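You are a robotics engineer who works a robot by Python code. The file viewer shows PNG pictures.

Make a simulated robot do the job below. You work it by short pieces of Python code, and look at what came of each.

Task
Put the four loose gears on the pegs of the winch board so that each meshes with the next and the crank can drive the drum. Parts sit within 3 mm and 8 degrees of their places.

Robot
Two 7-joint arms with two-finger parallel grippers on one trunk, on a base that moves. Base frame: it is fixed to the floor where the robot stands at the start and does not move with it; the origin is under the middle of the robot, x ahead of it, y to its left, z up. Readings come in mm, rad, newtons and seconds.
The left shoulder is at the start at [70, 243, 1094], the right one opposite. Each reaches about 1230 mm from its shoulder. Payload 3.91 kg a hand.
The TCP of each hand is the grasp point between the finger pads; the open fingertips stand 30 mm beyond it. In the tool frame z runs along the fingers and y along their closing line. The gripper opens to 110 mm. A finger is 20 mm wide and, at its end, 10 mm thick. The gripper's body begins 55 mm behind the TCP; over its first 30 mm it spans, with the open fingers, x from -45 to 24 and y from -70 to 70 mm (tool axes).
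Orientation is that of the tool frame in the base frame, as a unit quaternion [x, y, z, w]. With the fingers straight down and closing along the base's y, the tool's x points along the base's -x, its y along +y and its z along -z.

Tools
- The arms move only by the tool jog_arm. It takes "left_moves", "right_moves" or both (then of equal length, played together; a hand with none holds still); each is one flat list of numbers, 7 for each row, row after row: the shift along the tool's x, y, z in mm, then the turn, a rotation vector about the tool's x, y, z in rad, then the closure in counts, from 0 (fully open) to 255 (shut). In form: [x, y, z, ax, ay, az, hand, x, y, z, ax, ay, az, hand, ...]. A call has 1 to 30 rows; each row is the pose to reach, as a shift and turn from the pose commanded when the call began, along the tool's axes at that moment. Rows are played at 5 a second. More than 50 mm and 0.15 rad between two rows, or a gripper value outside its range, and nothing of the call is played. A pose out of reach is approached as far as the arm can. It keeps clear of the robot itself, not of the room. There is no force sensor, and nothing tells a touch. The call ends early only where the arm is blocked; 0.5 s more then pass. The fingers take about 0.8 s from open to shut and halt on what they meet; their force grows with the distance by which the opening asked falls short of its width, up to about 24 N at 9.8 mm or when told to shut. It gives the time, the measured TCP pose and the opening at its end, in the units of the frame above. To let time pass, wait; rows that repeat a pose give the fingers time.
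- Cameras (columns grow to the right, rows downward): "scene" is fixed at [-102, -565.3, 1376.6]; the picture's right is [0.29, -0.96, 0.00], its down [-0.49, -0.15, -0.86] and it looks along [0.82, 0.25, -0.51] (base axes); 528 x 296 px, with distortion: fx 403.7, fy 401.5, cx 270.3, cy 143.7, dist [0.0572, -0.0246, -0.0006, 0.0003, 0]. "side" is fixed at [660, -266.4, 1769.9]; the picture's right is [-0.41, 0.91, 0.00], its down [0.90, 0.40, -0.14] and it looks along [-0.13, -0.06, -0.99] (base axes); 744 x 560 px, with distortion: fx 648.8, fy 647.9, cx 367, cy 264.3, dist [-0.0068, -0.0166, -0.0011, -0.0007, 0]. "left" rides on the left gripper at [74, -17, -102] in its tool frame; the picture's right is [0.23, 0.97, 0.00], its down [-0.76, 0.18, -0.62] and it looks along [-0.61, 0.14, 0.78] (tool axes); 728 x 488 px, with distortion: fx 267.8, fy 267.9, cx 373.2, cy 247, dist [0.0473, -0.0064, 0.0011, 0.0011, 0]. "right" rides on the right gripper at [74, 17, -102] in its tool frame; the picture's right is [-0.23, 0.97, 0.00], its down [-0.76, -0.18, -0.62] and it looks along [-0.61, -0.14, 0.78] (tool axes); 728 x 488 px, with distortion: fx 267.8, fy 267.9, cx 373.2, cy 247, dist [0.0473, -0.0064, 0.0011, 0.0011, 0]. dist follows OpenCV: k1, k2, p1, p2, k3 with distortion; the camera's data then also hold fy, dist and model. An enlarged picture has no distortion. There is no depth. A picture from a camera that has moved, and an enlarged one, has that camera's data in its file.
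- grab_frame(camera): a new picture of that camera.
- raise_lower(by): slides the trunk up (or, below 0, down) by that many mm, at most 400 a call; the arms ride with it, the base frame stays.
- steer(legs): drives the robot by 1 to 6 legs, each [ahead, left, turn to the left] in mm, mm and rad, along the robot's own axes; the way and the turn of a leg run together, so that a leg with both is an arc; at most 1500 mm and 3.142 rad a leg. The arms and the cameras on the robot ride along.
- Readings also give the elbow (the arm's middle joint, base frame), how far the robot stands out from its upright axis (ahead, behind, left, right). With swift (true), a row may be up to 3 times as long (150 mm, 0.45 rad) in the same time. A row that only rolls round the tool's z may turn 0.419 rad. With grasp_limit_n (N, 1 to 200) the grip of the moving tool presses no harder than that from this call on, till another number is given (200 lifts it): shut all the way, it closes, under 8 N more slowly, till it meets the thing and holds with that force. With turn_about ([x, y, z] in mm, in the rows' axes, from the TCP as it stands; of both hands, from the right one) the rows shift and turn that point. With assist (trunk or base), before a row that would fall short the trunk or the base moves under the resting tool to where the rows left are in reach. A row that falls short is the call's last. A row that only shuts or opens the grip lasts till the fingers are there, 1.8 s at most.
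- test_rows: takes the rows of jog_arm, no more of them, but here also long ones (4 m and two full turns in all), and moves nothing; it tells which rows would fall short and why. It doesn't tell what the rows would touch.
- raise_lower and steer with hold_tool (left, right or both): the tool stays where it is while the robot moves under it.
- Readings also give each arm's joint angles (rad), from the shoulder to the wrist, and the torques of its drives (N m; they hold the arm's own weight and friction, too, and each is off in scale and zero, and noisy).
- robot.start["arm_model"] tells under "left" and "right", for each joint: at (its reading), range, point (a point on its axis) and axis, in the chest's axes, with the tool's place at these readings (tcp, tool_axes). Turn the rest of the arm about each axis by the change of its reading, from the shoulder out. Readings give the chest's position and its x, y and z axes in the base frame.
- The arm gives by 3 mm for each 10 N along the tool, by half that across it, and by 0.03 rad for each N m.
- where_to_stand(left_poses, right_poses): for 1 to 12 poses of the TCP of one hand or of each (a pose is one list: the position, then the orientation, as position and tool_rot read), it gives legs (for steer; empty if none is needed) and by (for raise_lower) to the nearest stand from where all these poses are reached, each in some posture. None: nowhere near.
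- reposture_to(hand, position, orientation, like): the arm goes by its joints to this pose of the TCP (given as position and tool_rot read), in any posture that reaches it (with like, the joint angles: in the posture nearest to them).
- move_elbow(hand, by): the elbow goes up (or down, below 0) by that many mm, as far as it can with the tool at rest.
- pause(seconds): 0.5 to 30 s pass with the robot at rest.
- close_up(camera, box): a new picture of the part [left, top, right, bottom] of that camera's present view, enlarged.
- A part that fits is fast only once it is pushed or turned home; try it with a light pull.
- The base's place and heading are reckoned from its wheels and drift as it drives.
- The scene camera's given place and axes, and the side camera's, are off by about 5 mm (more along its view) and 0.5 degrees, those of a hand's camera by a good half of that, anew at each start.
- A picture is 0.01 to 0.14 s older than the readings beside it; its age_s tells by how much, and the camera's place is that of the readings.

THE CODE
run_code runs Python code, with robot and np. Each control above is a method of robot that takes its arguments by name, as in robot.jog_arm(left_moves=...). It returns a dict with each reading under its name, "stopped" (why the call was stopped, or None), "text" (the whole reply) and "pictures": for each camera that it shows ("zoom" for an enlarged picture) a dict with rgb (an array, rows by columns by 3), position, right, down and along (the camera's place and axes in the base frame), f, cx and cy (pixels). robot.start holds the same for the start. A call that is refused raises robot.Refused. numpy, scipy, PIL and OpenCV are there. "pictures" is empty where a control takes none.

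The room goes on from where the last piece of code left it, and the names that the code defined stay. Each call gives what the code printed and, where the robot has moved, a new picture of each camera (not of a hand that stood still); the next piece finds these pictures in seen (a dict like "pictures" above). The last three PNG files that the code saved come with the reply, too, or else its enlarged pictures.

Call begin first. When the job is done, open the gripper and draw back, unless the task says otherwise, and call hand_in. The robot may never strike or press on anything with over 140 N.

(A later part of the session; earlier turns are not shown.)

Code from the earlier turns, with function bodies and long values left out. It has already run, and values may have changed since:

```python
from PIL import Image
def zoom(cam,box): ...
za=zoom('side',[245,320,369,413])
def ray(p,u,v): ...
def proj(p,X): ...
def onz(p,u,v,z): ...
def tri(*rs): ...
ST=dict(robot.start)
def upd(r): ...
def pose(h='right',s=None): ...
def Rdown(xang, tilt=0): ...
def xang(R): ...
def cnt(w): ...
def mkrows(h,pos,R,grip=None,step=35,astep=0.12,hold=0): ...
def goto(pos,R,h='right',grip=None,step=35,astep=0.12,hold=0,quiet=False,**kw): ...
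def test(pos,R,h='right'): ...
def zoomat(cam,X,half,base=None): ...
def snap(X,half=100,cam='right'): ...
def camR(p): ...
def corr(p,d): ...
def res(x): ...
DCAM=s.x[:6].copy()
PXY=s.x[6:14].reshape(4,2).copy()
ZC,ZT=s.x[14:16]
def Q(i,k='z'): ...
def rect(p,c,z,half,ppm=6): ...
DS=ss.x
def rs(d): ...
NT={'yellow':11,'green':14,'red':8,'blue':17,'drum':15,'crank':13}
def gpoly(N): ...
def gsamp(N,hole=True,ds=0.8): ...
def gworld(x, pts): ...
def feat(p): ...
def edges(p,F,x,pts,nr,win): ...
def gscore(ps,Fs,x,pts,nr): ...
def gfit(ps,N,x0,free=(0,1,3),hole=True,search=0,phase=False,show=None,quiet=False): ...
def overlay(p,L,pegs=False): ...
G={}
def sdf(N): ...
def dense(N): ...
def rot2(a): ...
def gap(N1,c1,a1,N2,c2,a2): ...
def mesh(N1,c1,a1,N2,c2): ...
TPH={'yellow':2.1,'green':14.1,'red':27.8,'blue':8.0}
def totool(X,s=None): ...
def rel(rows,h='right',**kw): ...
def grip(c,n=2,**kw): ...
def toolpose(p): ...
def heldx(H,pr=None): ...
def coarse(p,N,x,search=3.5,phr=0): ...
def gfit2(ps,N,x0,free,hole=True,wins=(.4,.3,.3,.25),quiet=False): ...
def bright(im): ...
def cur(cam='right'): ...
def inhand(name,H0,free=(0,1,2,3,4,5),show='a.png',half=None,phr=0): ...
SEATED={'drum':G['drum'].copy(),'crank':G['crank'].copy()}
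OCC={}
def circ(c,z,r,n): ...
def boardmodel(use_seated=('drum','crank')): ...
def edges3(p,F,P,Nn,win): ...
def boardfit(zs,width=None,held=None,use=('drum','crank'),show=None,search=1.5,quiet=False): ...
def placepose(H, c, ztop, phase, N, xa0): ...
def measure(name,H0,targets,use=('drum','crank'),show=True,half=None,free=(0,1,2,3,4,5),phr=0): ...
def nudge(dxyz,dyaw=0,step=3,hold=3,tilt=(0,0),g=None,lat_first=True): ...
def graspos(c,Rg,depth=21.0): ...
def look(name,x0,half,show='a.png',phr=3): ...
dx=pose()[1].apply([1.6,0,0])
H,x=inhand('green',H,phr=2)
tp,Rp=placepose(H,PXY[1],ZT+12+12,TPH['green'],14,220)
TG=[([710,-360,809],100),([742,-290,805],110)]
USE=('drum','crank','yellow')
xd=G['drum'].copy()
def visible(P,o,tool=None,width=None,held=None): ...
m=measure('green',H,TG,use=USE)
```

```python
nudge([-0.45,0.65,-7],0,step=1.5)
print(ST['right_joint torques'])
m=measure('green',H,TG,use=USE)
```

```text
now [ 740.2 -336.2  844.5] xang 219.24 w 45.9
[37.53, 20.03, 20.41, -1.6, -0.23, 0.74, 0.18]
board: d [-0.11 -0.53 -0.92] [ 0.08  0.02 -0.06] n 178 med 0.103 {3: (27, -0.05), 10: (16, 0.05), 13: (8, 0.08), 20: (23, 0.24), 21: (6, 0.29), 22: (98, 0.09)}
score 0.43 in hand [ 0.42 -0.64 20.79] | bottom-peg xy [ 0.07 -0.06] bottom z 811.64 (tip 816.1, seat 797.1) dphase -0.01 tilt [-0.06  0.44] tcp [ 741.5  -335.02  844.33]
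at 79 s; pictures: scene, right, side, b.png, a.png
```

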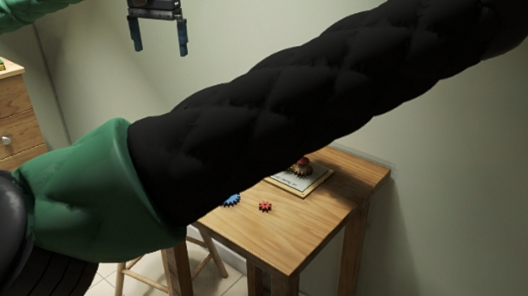

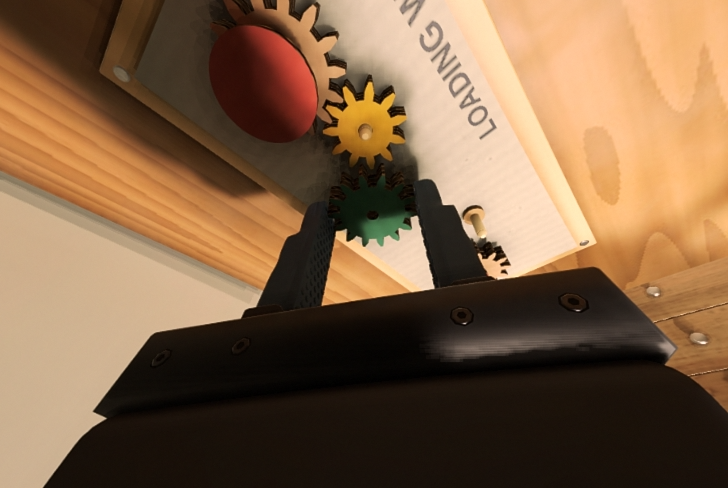

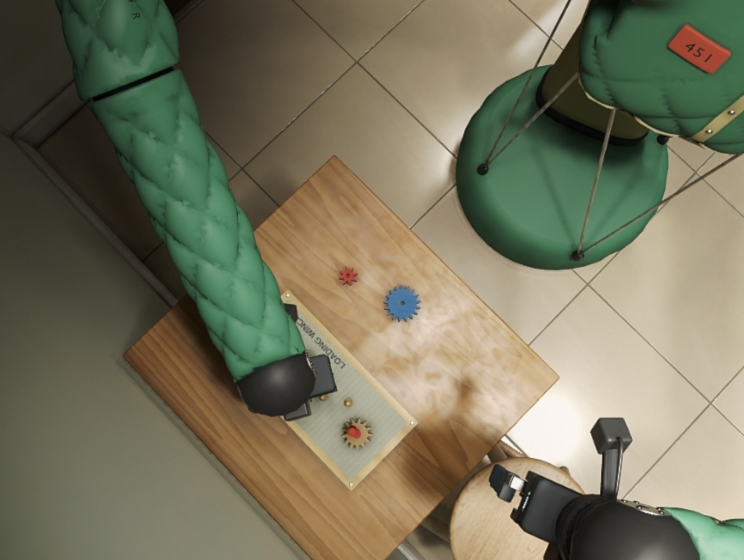

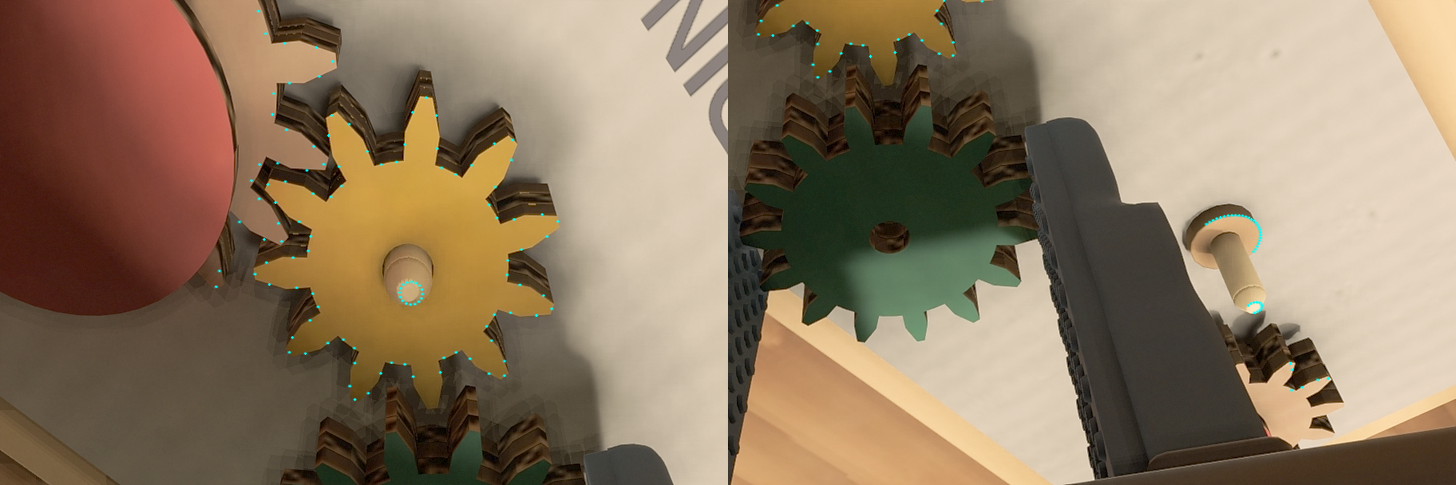

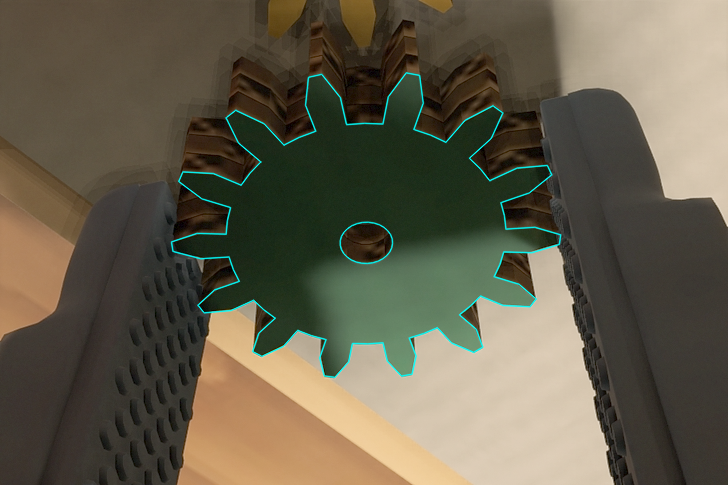

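```python
nudge([0,0,-8],0,step=1.5)
print(ST['right_joint torques'])
m=measure('green',H,TG,use=USE,show=False)
if m['bot'][2]<805 and abs(m['H'][0][2]-20.8)<1:
    nudge([-m['err'][0]*.5,-m['err'][1]*.5,ZC-0.6-m['bot'][2]],0,step=1.5)
    print(ST['right_joint torques'])
m=measure('green',H,TG,use=USE)
```

```text
now [ 741.3 -335.3  835.8] xang 219.25 w 45.9
[36.9, 20.1, 20.73, -0.86, 0.13, 0.81, 0.16]
board: d [-0.06  0.23 -0.57] [ 0.03  0.07 -0.04] n 180 med 0.081 {3: (27, -0.01), 10: (16, -0.08), 11: (16, -0.1), 13: (10, 0.14), 20: (22, 0.23), 22: (89, 0.08)}
score 0.47 in hand [ 0.46 -0.63 20.74] | bottom-peg xy [0.01 0.09] bottom z 802.97 (tip 816.1, seat 797.1) dphase -0.02 tilt [-0.01  0.36] tcp [ 741.45 -334.87  835.62]
now [ 741.3 -335.7  830.9] xang 219.25 w 45.9
[37.25, 20.01, 20.85, -1.03, 0.1, 0.78, 0.19]
board: d [ 0.14 -0.66 -0.66] [ 0.07  0.02 -0.11] n 173 med 0.105 {2: (1, 0.06), 3: (26, -0.05), 10: (16, 0.1), 11: (12, -0.13), 13: (5, 0.07), 20: (22, 0.24), 22: (91, 0.1)}
score 0.46 in hand [ 0.49 -0.62 20.68] | bottom-peg xy [-0.07  0.  ] bottom z 798.28 (tip 816.1, seat 797.1) dphase -0.07 tilt [-0.08  0.31] tcp [ 741.37 -334.88  830.87]
at 83 s; pictures: scene, right, side, b.png, a.png
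```

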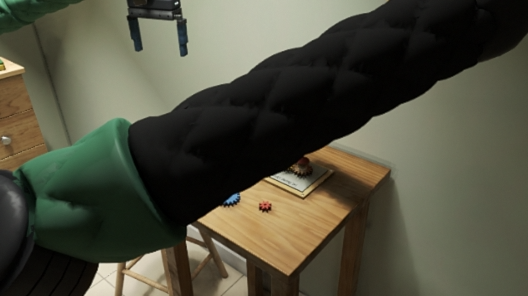

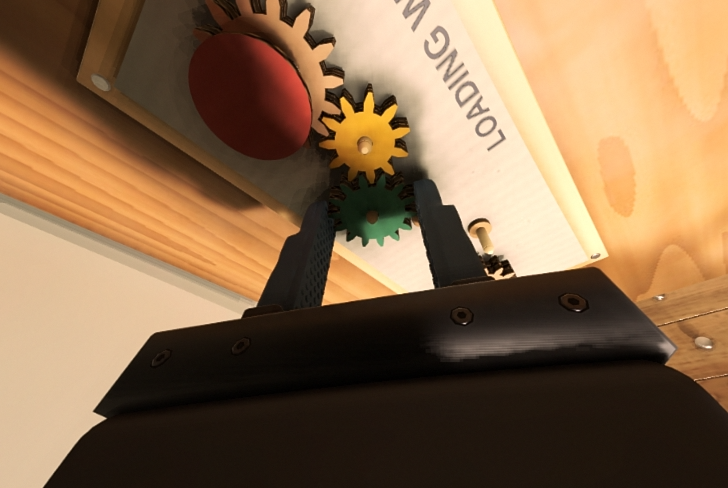

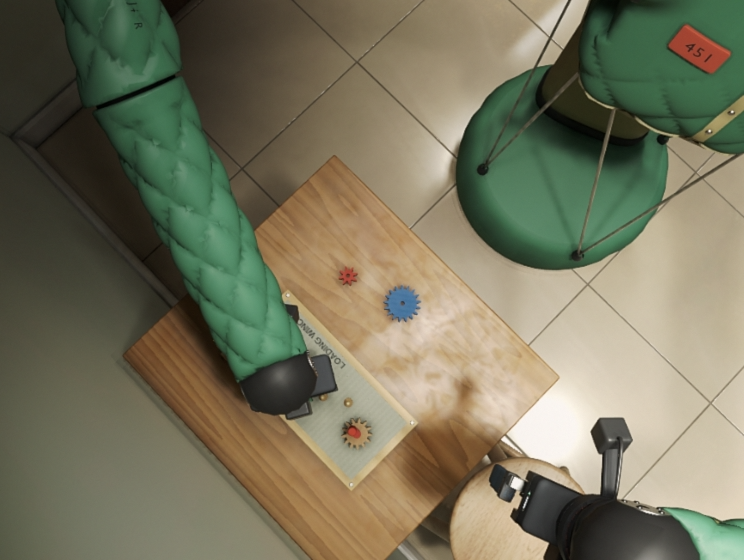

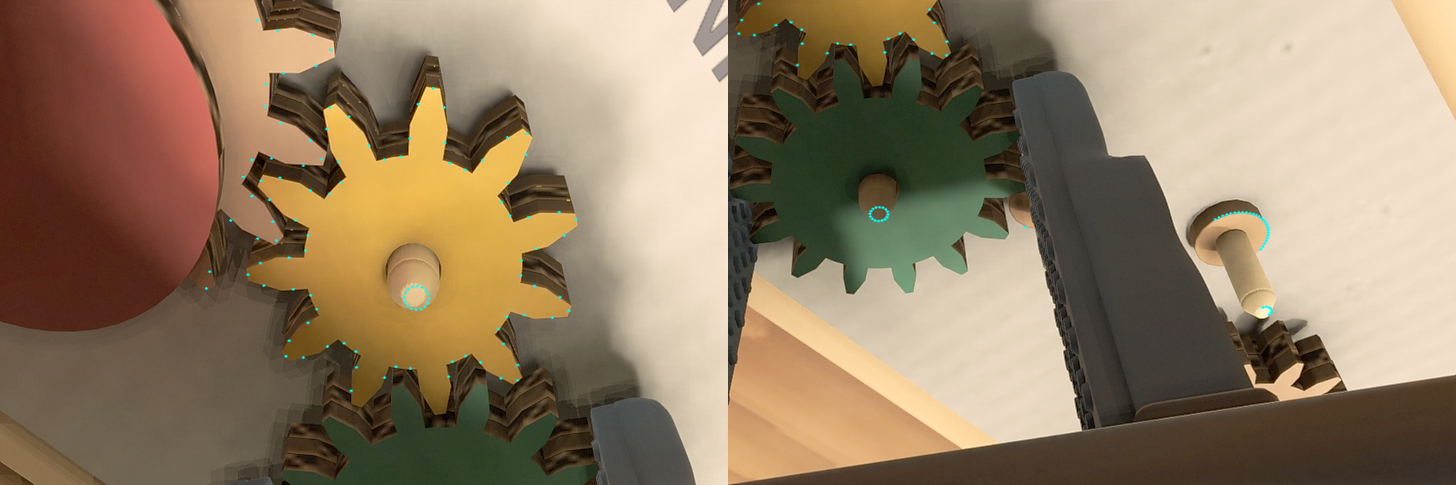

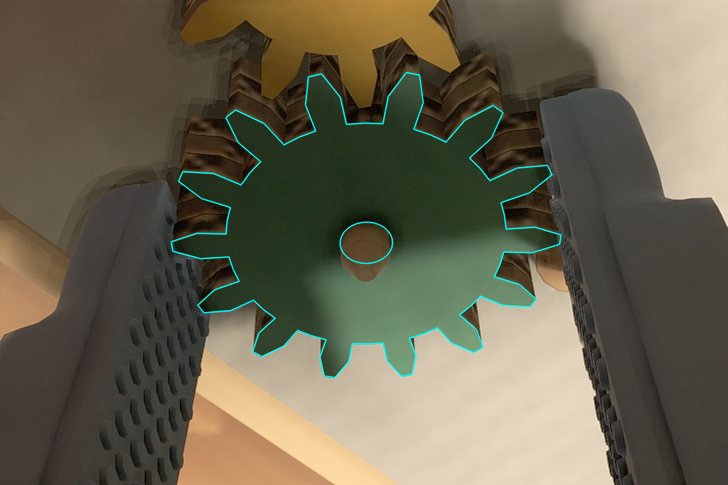

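```python
nudge([0,0,-1.0],0,step=1,hold=2)
grip(cnt(55),4)
nudge([0,0,75],step=10,hold=2)
OCC[1]='green'
pf=cur(); zs=[zoomat('right',[730,-340,809],90,pf),zoomat('right',[745,-275,800],110,pf)]
d=boardfit(zs,show='b.png',use=USE)
q=corr(corr(zs[0],DCAM),d)
x,sc=coarse(q,14,[*PXY[1],809,13.9,0,0],search=1.4,phr=4); x=gfit2([q],14,x,(0,1,2,3,4,5)); SEATED['green']=x
xy=gfit2([q],11,SEATED['yellow'],(0,1,2,3))
q['rgb']=bright(q['rgb']);Image.fromarray(overlay(q,[(14,x),(11,xy)])).save('a.png')
print('red ideal from green',mesh(14,x,x[3],8,PXY[2]))
```

```text
now [ 740.4 -335.1  829.3] xang 219.34 w 45.9
now [ 742.1 -334.2  829.4] xang 219.33 w 55.0
now [ 741.8 -334.5  906.2] xang 219.33 w 55.0
board: d [ 0.81 -0.18 -0.89] [ 0.01 -0.1  -0.11] n 347 med 0.060 {2: (97, -0.04), 3: (60, -0.04), 10: (15, 0.13), 11: (32, 0.05), 12: (29, 0.02), 13: (22, -0.0), 20: (9, 0.09), 22: (83, 0.06)}
N 14 fit [ 743.4  -334.41  809.33   13.69   -0.22    0.26] dil 0.03 med 0.044 inl 0.98
N 11 fit [ 710.81 -353.72  808.75    2.47   -0.07   -0.13] dil 0.04 med 0.043 inl 1.00
red ideal from green 28.69096115909747
at 87 s; pictures: scene, right, side, b.png, a.png
```

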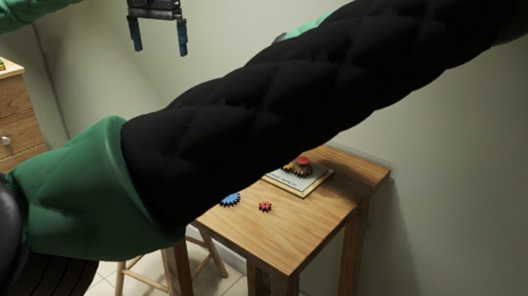

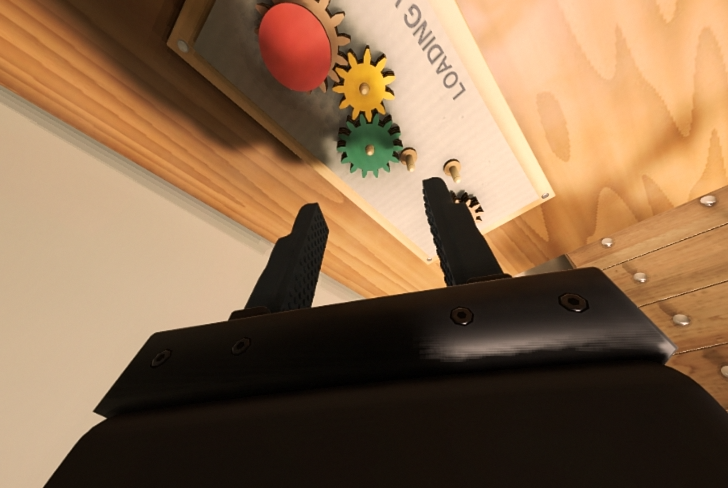

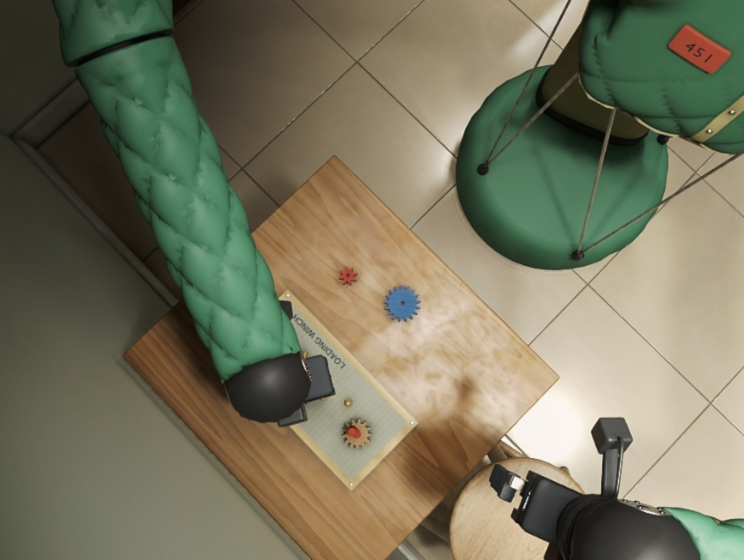

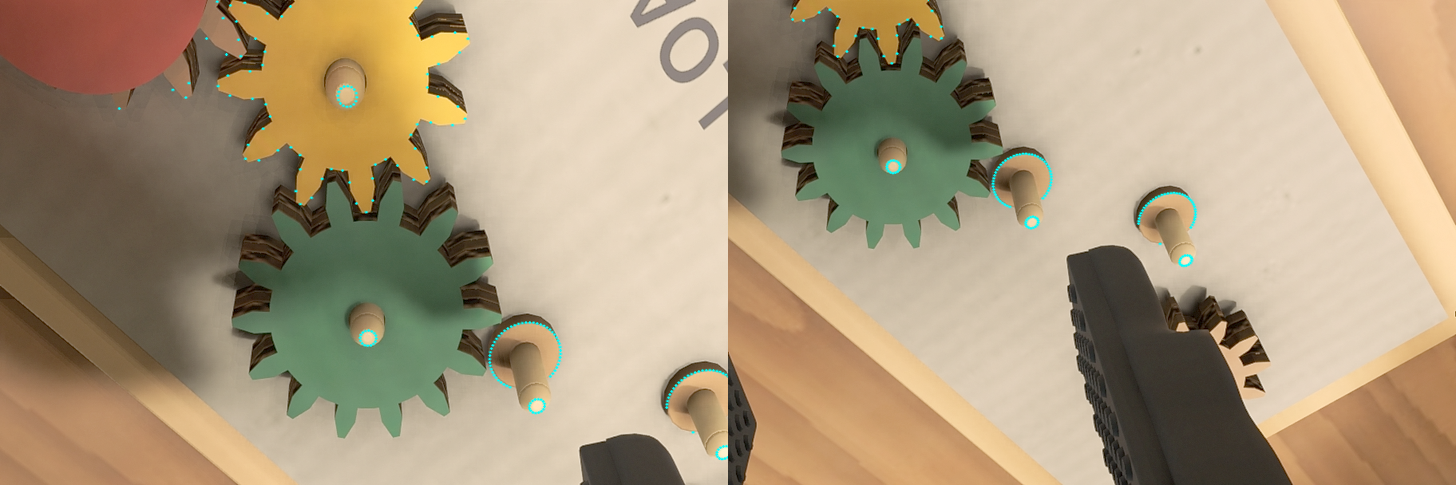

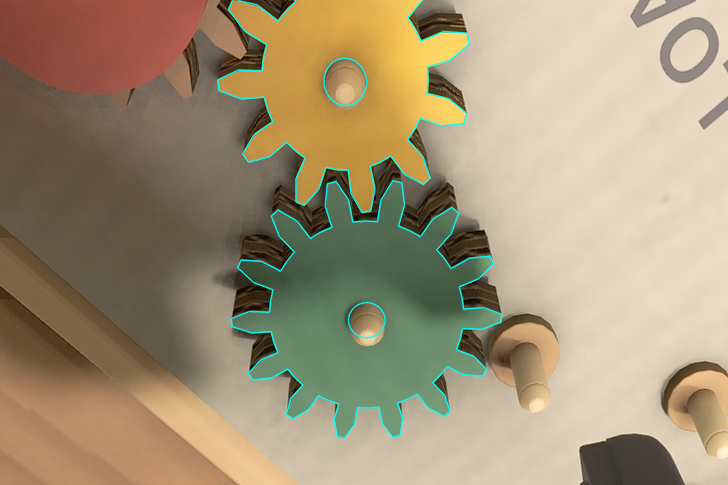

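```python
Rg=Rdown(196.1)
cur(); goto([570,-342,900],Rg,grip=cnt(44))
cur(); goto([562,-342,850],Rg,step=20,hold=2)
H,x=look('red',np.r_[561.7,-342,793,38.6,0,0],61)
```

```text
right at [ 571.  -343.3  899.9] err [ 1.  -1.3 -0.1] rot err deg [ 0.28 -0.31 -0.  ] w 44.1
right at [ 563.5 -341.8  847.6] err [ 1.5  0.2 -2.4] rot err deg [-0.19  0.55  0.11] w 44.1
N 8 fit [ 562.23 -341.46  792.54   38.39    0.      0.  ] dil 0.02 med 0.054 inl 0.97
score 0.62 rel tool [ 0.29 -0.14 55.68] closing line minus tooth 22.9 (pitch 45.0)
at 90 s; pictures: scene, right, side, a.png
```

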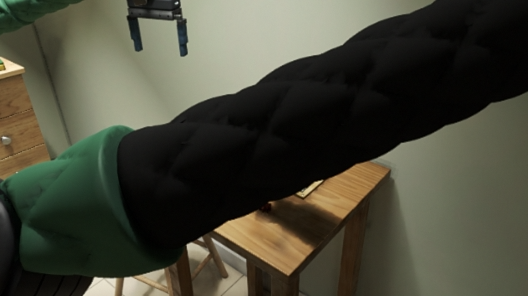

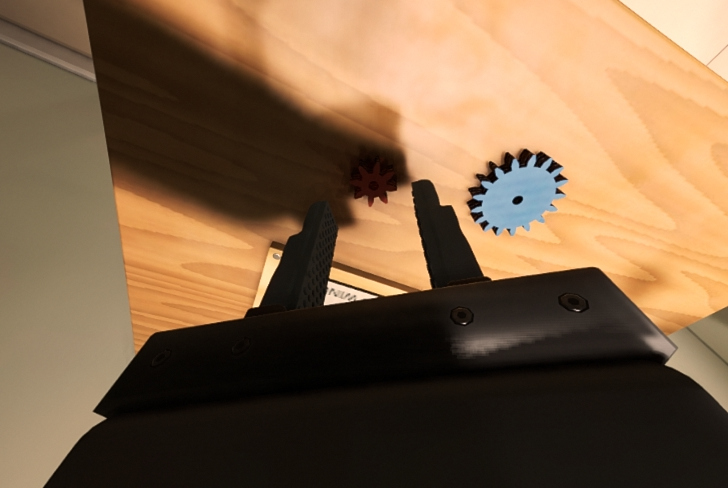

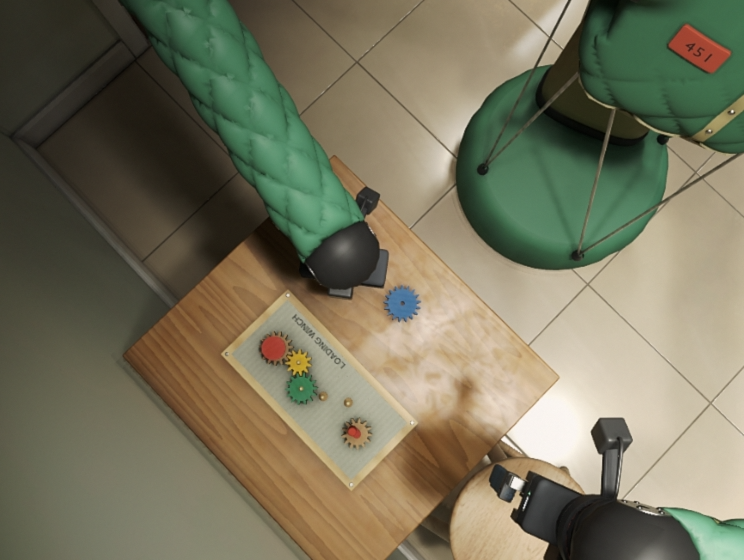

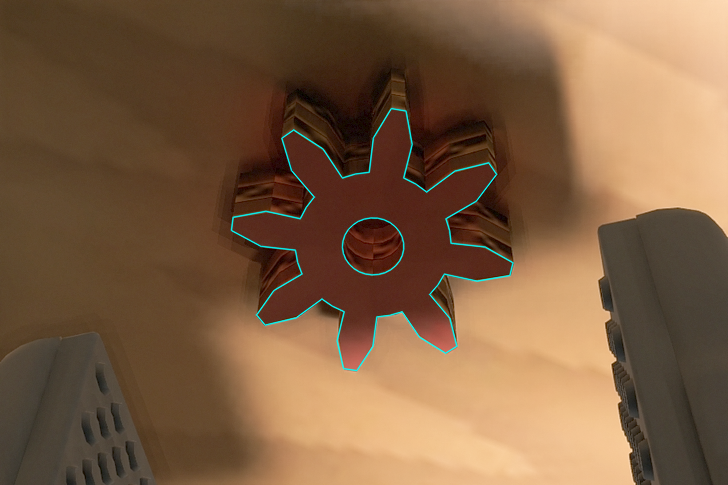

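```python
def trim(H,want,**kw):
    d=pose()[1].apply(H[0]-np.array(want)); nudge(d,**kw)
p,Rm=pose(); tp=x[:3]-Rg.apply([2,-0.5,21]); cur(); goto(tp+[0,0,5],Rg,step=8,hold=2)
H,x=look('red',x,61,show='b.png')
trim(H,[2,-0.5,21],step=2,hold=2)
H,x=look('red',x,61)
```

```text
right at [ 563.6 -342.3  816.2] err [-0.41 -1.87 -2.34] rot err deg [ 0.02 -0.11 -0.23] w 44.1
N 8 fit [ 561.69 -343.72  792.74   38.63    0.      0.  ] dil 0.01 med 0.047 inl 0.96
score 0.74 rel tool [ 2.05 -0.69 25.16] closing line minus tooth 22.4 (pitch 45.0)
now [ 563.2 -342.5  813.4] xang 195.87 w 44.1
N 8 fit [ 563.18 -341.35  792.17   38.41    0.      0.  ] dil 0.02 med 0.049 inl 0.98
score 0.77 rel tool [ 1.16 -0.49 21.18] closing line minus tooth 22.5 (pitch 45.0)
at 93 s; pictures: scene, right, side, b.png, a.png
```

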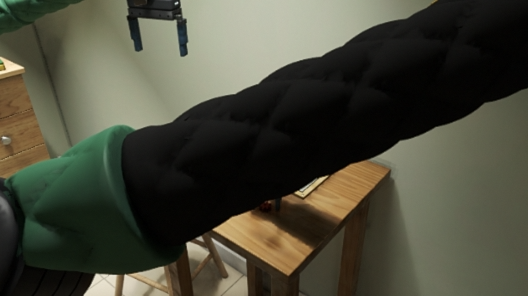

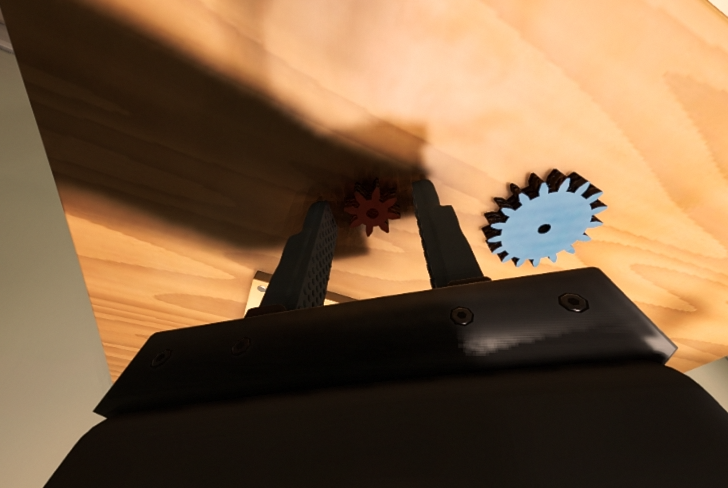

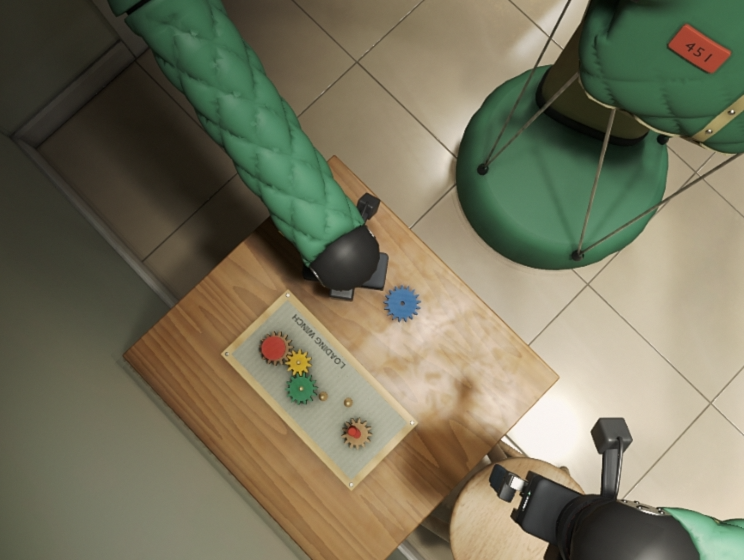

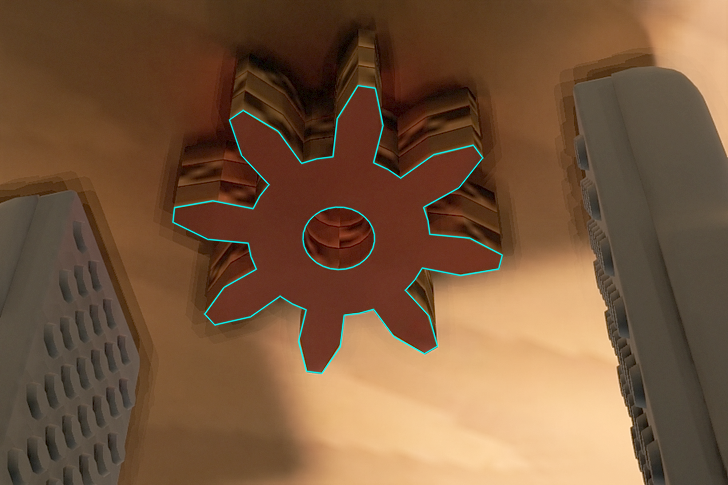

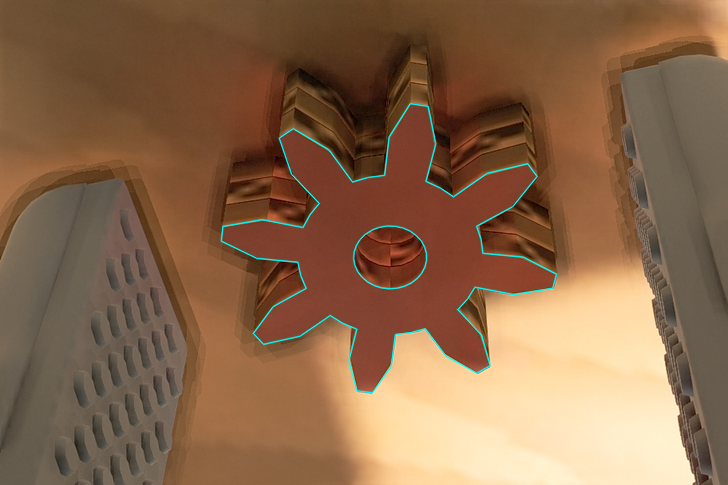

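```python
trim(H,[1.9,H[0][1],H[0][2]],hold=1)
grip(cnt(33)); grip(255,3)
nudge([0,0,40],step=8,hold=2)
H,x=inhand('red',(np.array([1.9,-0.5,21.1]),H[1]),phr=3,show='c.png')
assert 25<ST['right_width']<30
TPH['red']=28.1
tp,Rp=placepose(H,PXY[2],ZT+12+12,TPH['red'],8,275); print(tp,xang(Rp))
cur(); goto([575,-340,910],pose()[1])
cur(); goto([tp[0],tp[1],910],Rp,hold=1)
cur(); goto(tp,Rp,step=12,hold=2)
TG=[([728,-345,809],110),([742,-290,805],110)]
USE=('drum','crank','yellow','green')
m=measure('red',H,TG,use=USE)
```

```text
now [ 564.4 -340.8  813.4] xang 195.87 w 44.1
now [ 564.5 -340.9  813.4] xang 195.87 w 33.0
now [ 564.8 -340.8  813.4] xang 195.87 w 27.1
now [ 564.4 -341.3  854. ] xang 195.87 w 27.1
N 8 fit [ 563.8  -341.73  829.74   38.45    0.04    0.19] dil 0.02 med 0.046 inl 0.93
score 0.74 in hand [ 2.31 -0.84 22.11] axis [ -0.26   0.11 -57.3 ] phase-xang 22.45
[ 740.75 -298.65  862.25] 275.6466732606075
right at [ 575.  -339.7  911.8] err [0.  0.3 1.8] rot err deg [-0.09 -0.07 -0.13] w 27.1
right at [ 738.7 -299.9  909.4] err [-2.05 -1.25 -0.6 ] rot err deg [-0.01 -0.04  0.03] w 27.1
right at [ 742.5 -296.7  863.7] err [1.75 1.95 1.45] rot err deg [-0.1   0.04 -0.22] w 27.1
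board: d [ 0.4  -0.43 -0.11] [-0.07 -0.02 -0.05] n 340 med 0.088 {2: (38, -0.01), 3: (5, -0.03), 10: (16, -0.03), 11: (29, -0.12), 13: (11, -0.03), 20: (4, 0.4), 21: (16, 0.24), 22: (73, 0.01), 23: (148, 0.04)}
score 0.71 in hand [ 2.4  -0.81 21.95] | bottom-peg xy [0.2  1.61] bottom z 828.20 (tip 816.1, seat 797.1) dphase -0.04 tilt [-0.07 -0.04] tcp [ 740.96 -296.92  862.16]
at 103 s; pictures: scene, right, side, c.png, b.png, a.png
```

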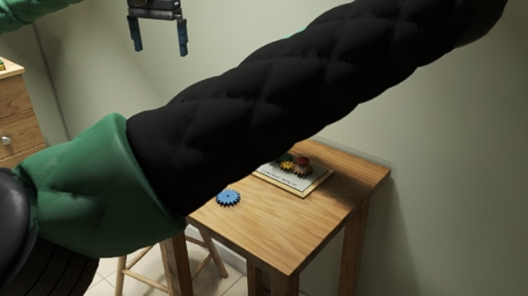

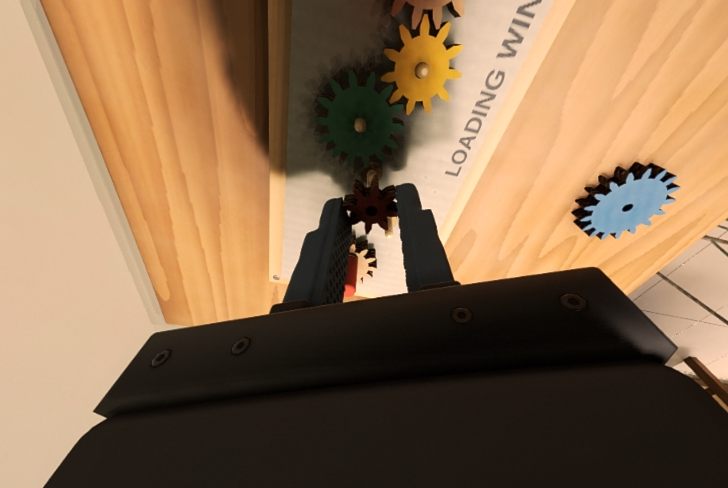

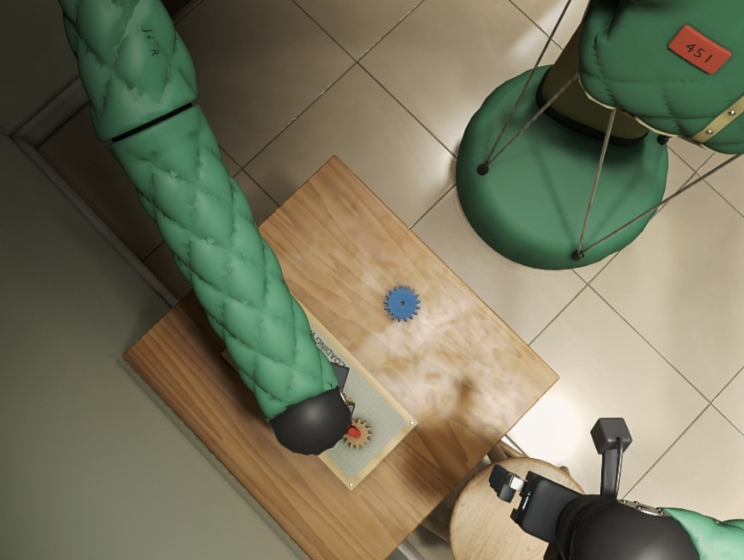

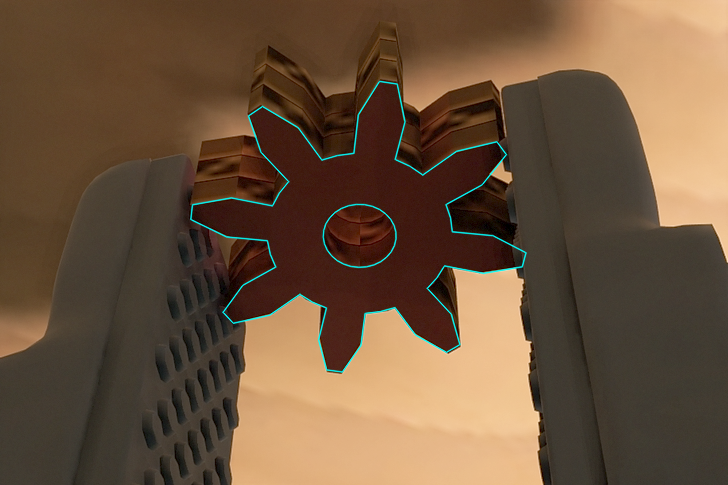

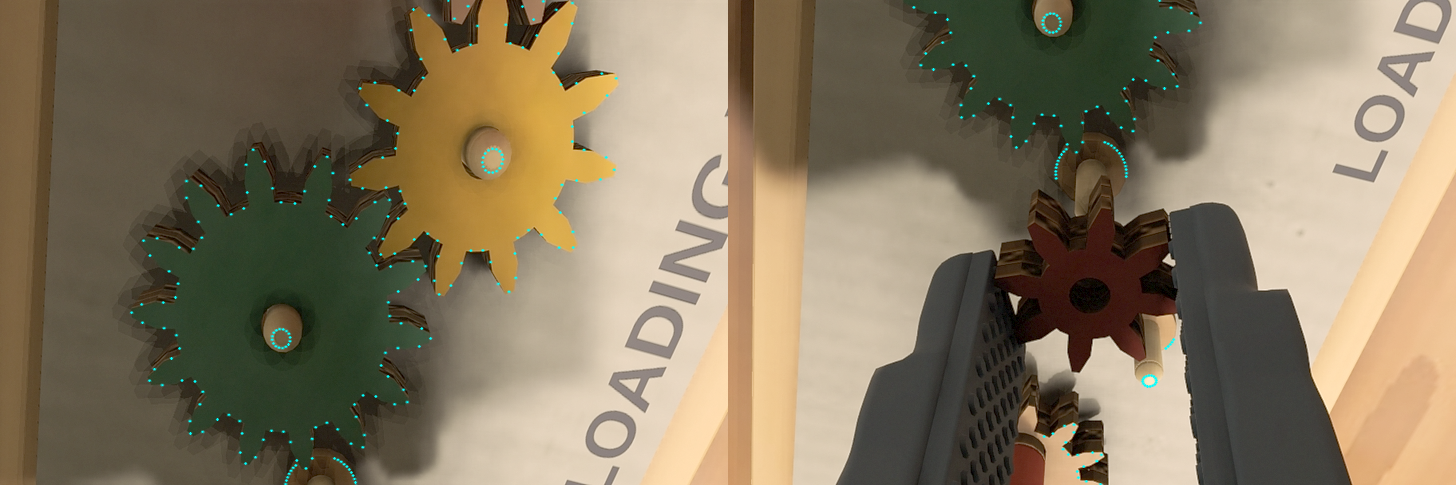

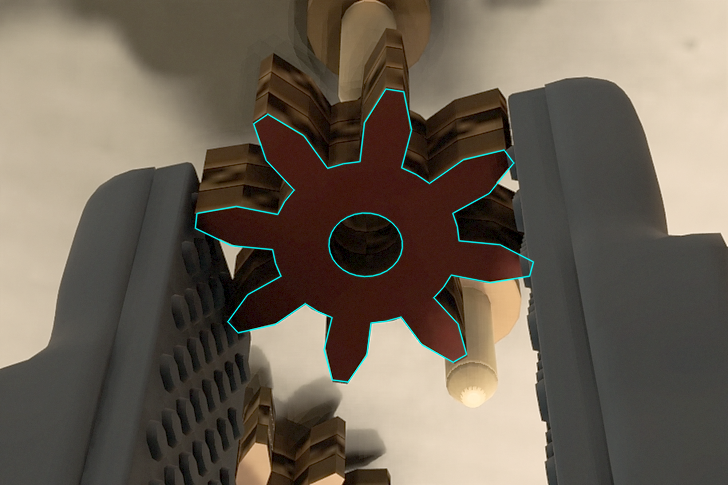

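```python
nudge([-0.2,-1.3,818.3-m['bot'][2]],0)
m=measure('red',H,TG,use=USE)
```

```text
now [ 742.4 -297.7  851.2] xang 275.43 w 27.1
board: d [ 0.13 -1.09 -0.7 ] [ 0.02 -0.01 -0.04] n 309 med 0.077 {2: (7, -0.05), 3: (8, -0.04), 10: (16, -0.03), 11: (26, -0.08), 13: (13, -0.03), 20: (2, 0.44), 21: (15, 0.24), 22: (73, 0.01), 23: (149, 0.02)}
score 0.73 in hand [ 2.78 -0.71 21.3 ] | bottom-peg xy [ 1.12 -0.75] bottom z 818.36 (tip 816.1, seat 797.1) dphase -0.05 tilt [-0.04 -0.17] tcp [ 741.9  -298.89  851.66]
at 104 s; pictures: scene, right, side, b.png, a.png
```

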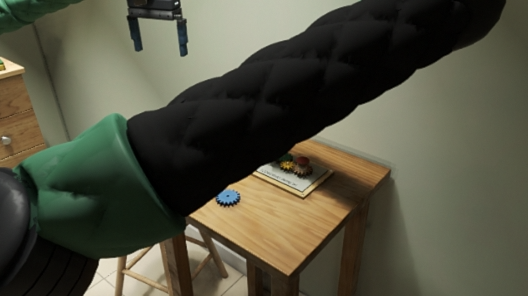

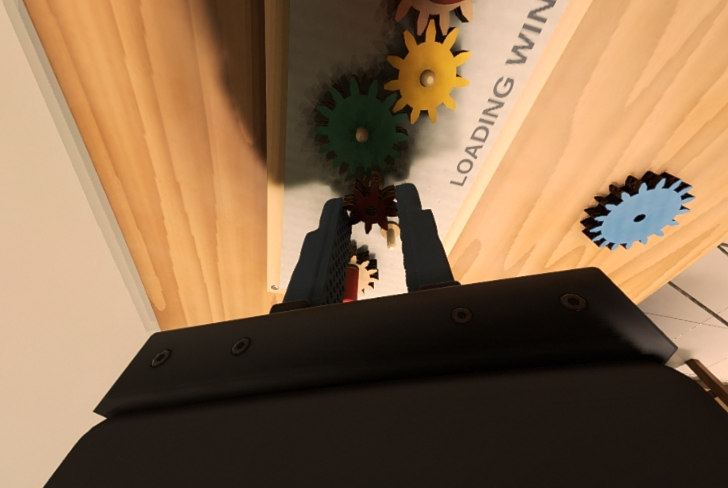

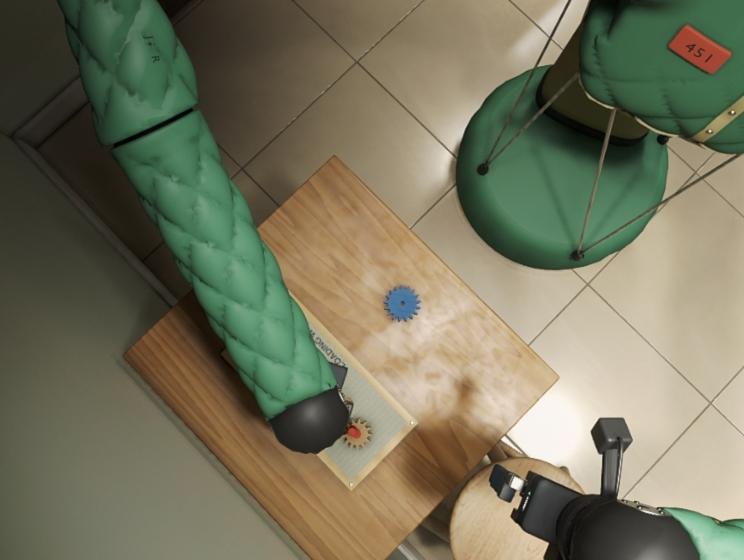

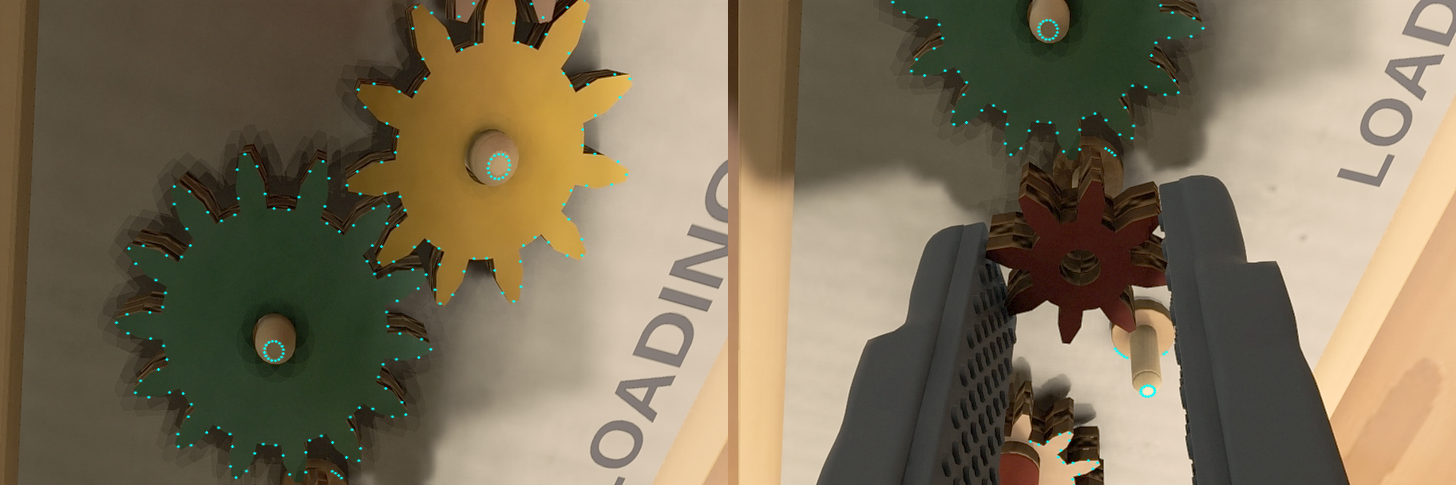

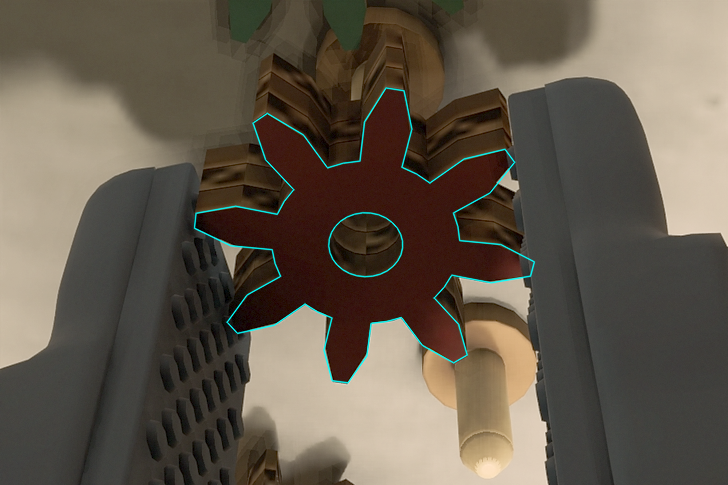

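```python
H=m['H']
nudge([-0.95,0.6,-0.8],0,step=1,hold=2)
m=measure('red',H,TG,use=USE,show=False)
if np.linalg.norm(m['err'])<0.9:
    nudge([-m['err'][0]*.6,-m['err'][1]*.6,811.5-m['bot'][2]],0,step=1.5)
    print(ST['right_joint torques'])
m=measure('red',H,TG,use=USE)
```

```text
now [ 742.1 -298.2  850.6] xang 275.43 w 27.1
board: d [ 0.64  0.02 -1.96] [ 0.01 -0.06 -0.  ] n 301 med 0.083 {2: (2, -0.23), 3: (15, -0.04), 10: (16, -0.08), 11: (30, -0.1), 13: (10, -0.0), 20: (1, 0.5), 21: (14, 0.23), 22: (70, 0.01), 23: (143, 0.03)}
score 0.72 in hand [ 2.66 -0.75 21.49] | bottom-peg xy [ 0.03 -0.08] bottom z 816.80 (tip 816.1, seat 797.1) dphase 0.02 tilt [0.15 0.1 ] tcp [ 740.87 -298.38  850.3 ]
now [ 741.3 -297.1  846.2] xang 275.68 w 27.1
[39.62, 15.12, 19.62, -0.02, 0.25, -0.27, 0.19]
board: d [ 0.65 -0.73 -2.37] [ 0.06 -0.05 -0.03] n 307 med 0.102 {3: (23, -0.03), 10: (16, -0.05), 11: (30, -0.15), 13: (11, 0.0), 20: (2, 0.37), 21: (12, 0.18), 22: (70, 0.04), 23: (143, 0.06)}
score 0.75 in hand [ 2.79 -0.72 21.26] | bottom-peg xy [-0.42  0.18] bottom z 812.28 (tip 816.1, seat 797.1) dphase 0.05 tilt [0.09 0.07] tcp [ 740.38 -297.94  845.55]
at 107 s; pictures: scene, right, side, b.png, a.png
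```

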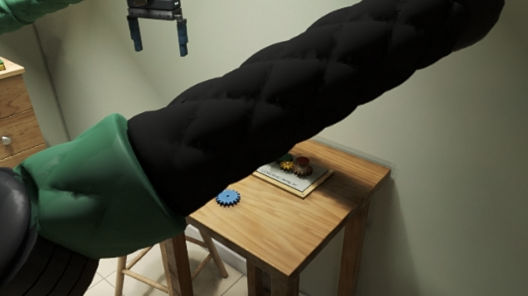

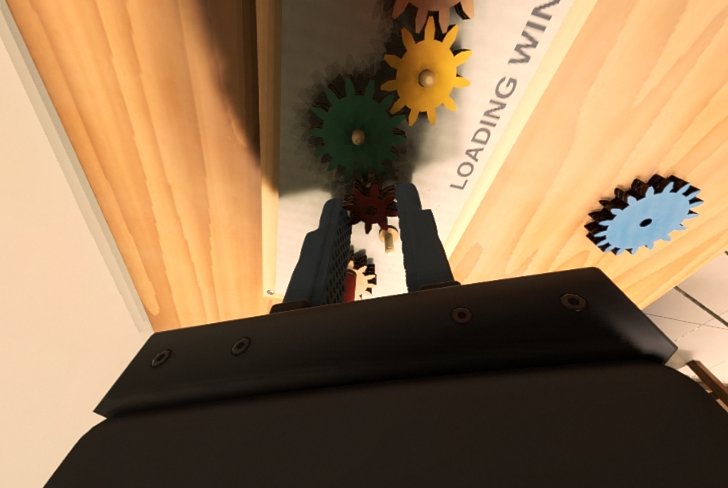

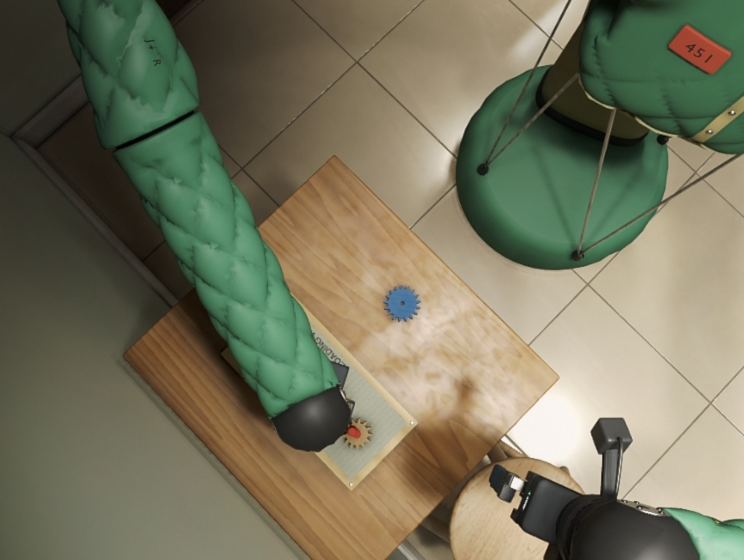

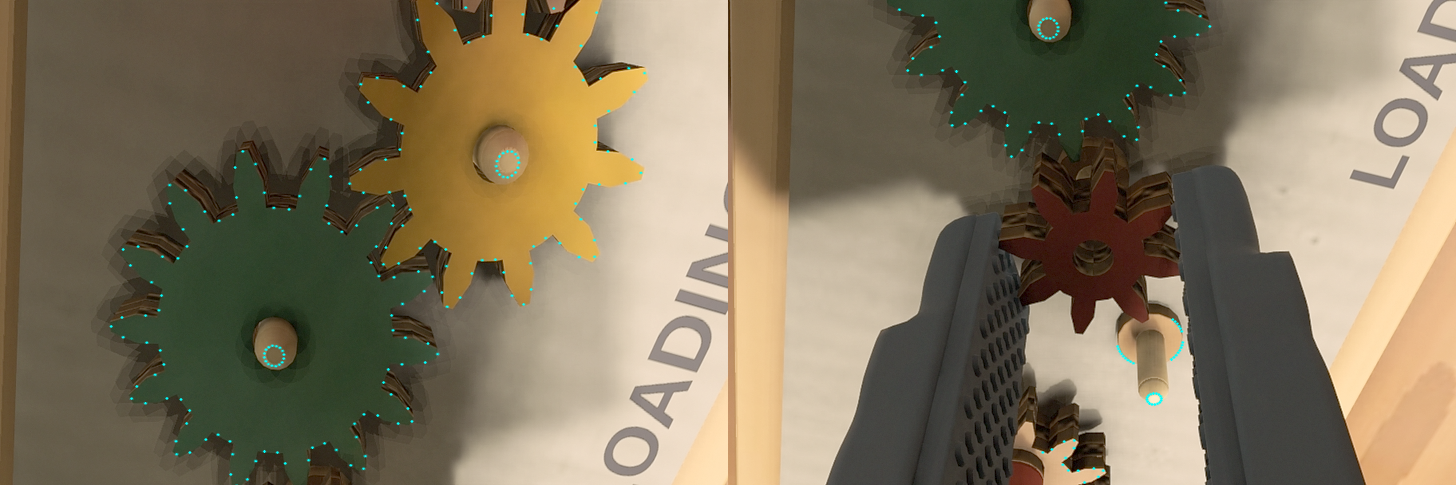

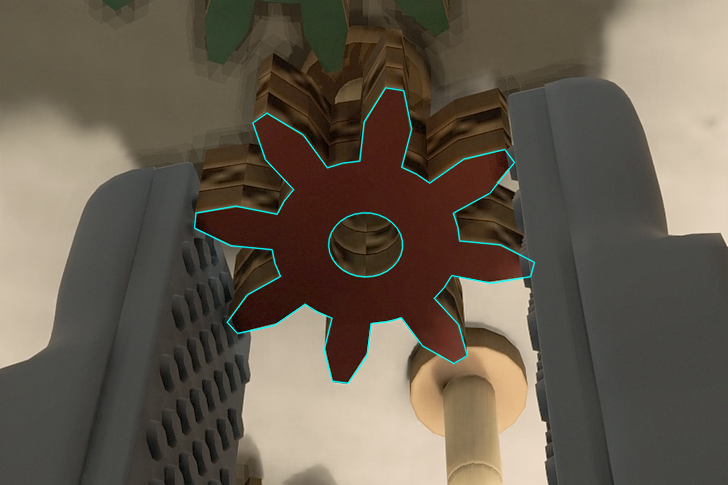

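```python
nudge([0.35,-0.15,-8],0,step=1.5)
print(ST['right_joint torques'])
m=measure('red',H,TG,use=USE,show=False)
if m['bot'][2]<806 and abs(m['H'][0][2]-21.4)<1.2:
    nudge([-m['err'][0]*.5,-m['err'][1]*.5,ZC-0.4-m['bot'][2]],0,step=1.5)
    print(ST['right_joint torques'])
m=measure('red',H,TG,use=USE)
```

```text
now [ 741.4 -298.9  837.5] xang 275.68 w 27.1
[39.17, 15.05, 19.67, -0.94, 0.08, -0.23, 0.22]
board: d [-0.5   0.33 -1.26] [-0.   -0.01  0.04] n 301 med 0.084 {3: (37, -0.08), 10: (16, -0.08), 11: (31, -0.13), 13: (14, -0.06), 21: (6, 0.21), 22: (65, 0.02), 23: (132, 0.03)}
score 0.80 in hand [ 2.66 -0.76 21.52] | bottom-peg xy [-0.32  0.15] bottom z 803.45 (tip 816.1, seat 797.1) dphase 0.04 tilt [-0.07  0.06] tcp [ 740.49 -298.1   836.98]
now [ 741.4 -298.   831.5] xang 275.68 w 27.1
[39.95, 14.62, 19.2, -1.44, -0.04, -0.23, 0.16]
board: d [ 0.02 -0.19 -0.86] [-0.02 -0.01 -0.02] n 305 med 0.088 {3: (39, -0.07), 10: (16, -0.01), 11: (28, -0.04), 12: (16, -0.17), 13: (14, -0.07), 21: (1, 0.06), 22: (63, 0.02), 23: (128, 0.0)}
score 0.70 in hand [ 3.02 -0.64 20.89] | bottom-peg xy [-0.42 -0.26] bottom z 797.59 (tip 816.1, seat 797.1) dphase 0.04 tilt [-0.22  0.14] tcp [ 740.47 -298.11  830.49]
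at 112 s; pictures: scene, right, side, b.png, a.png
```

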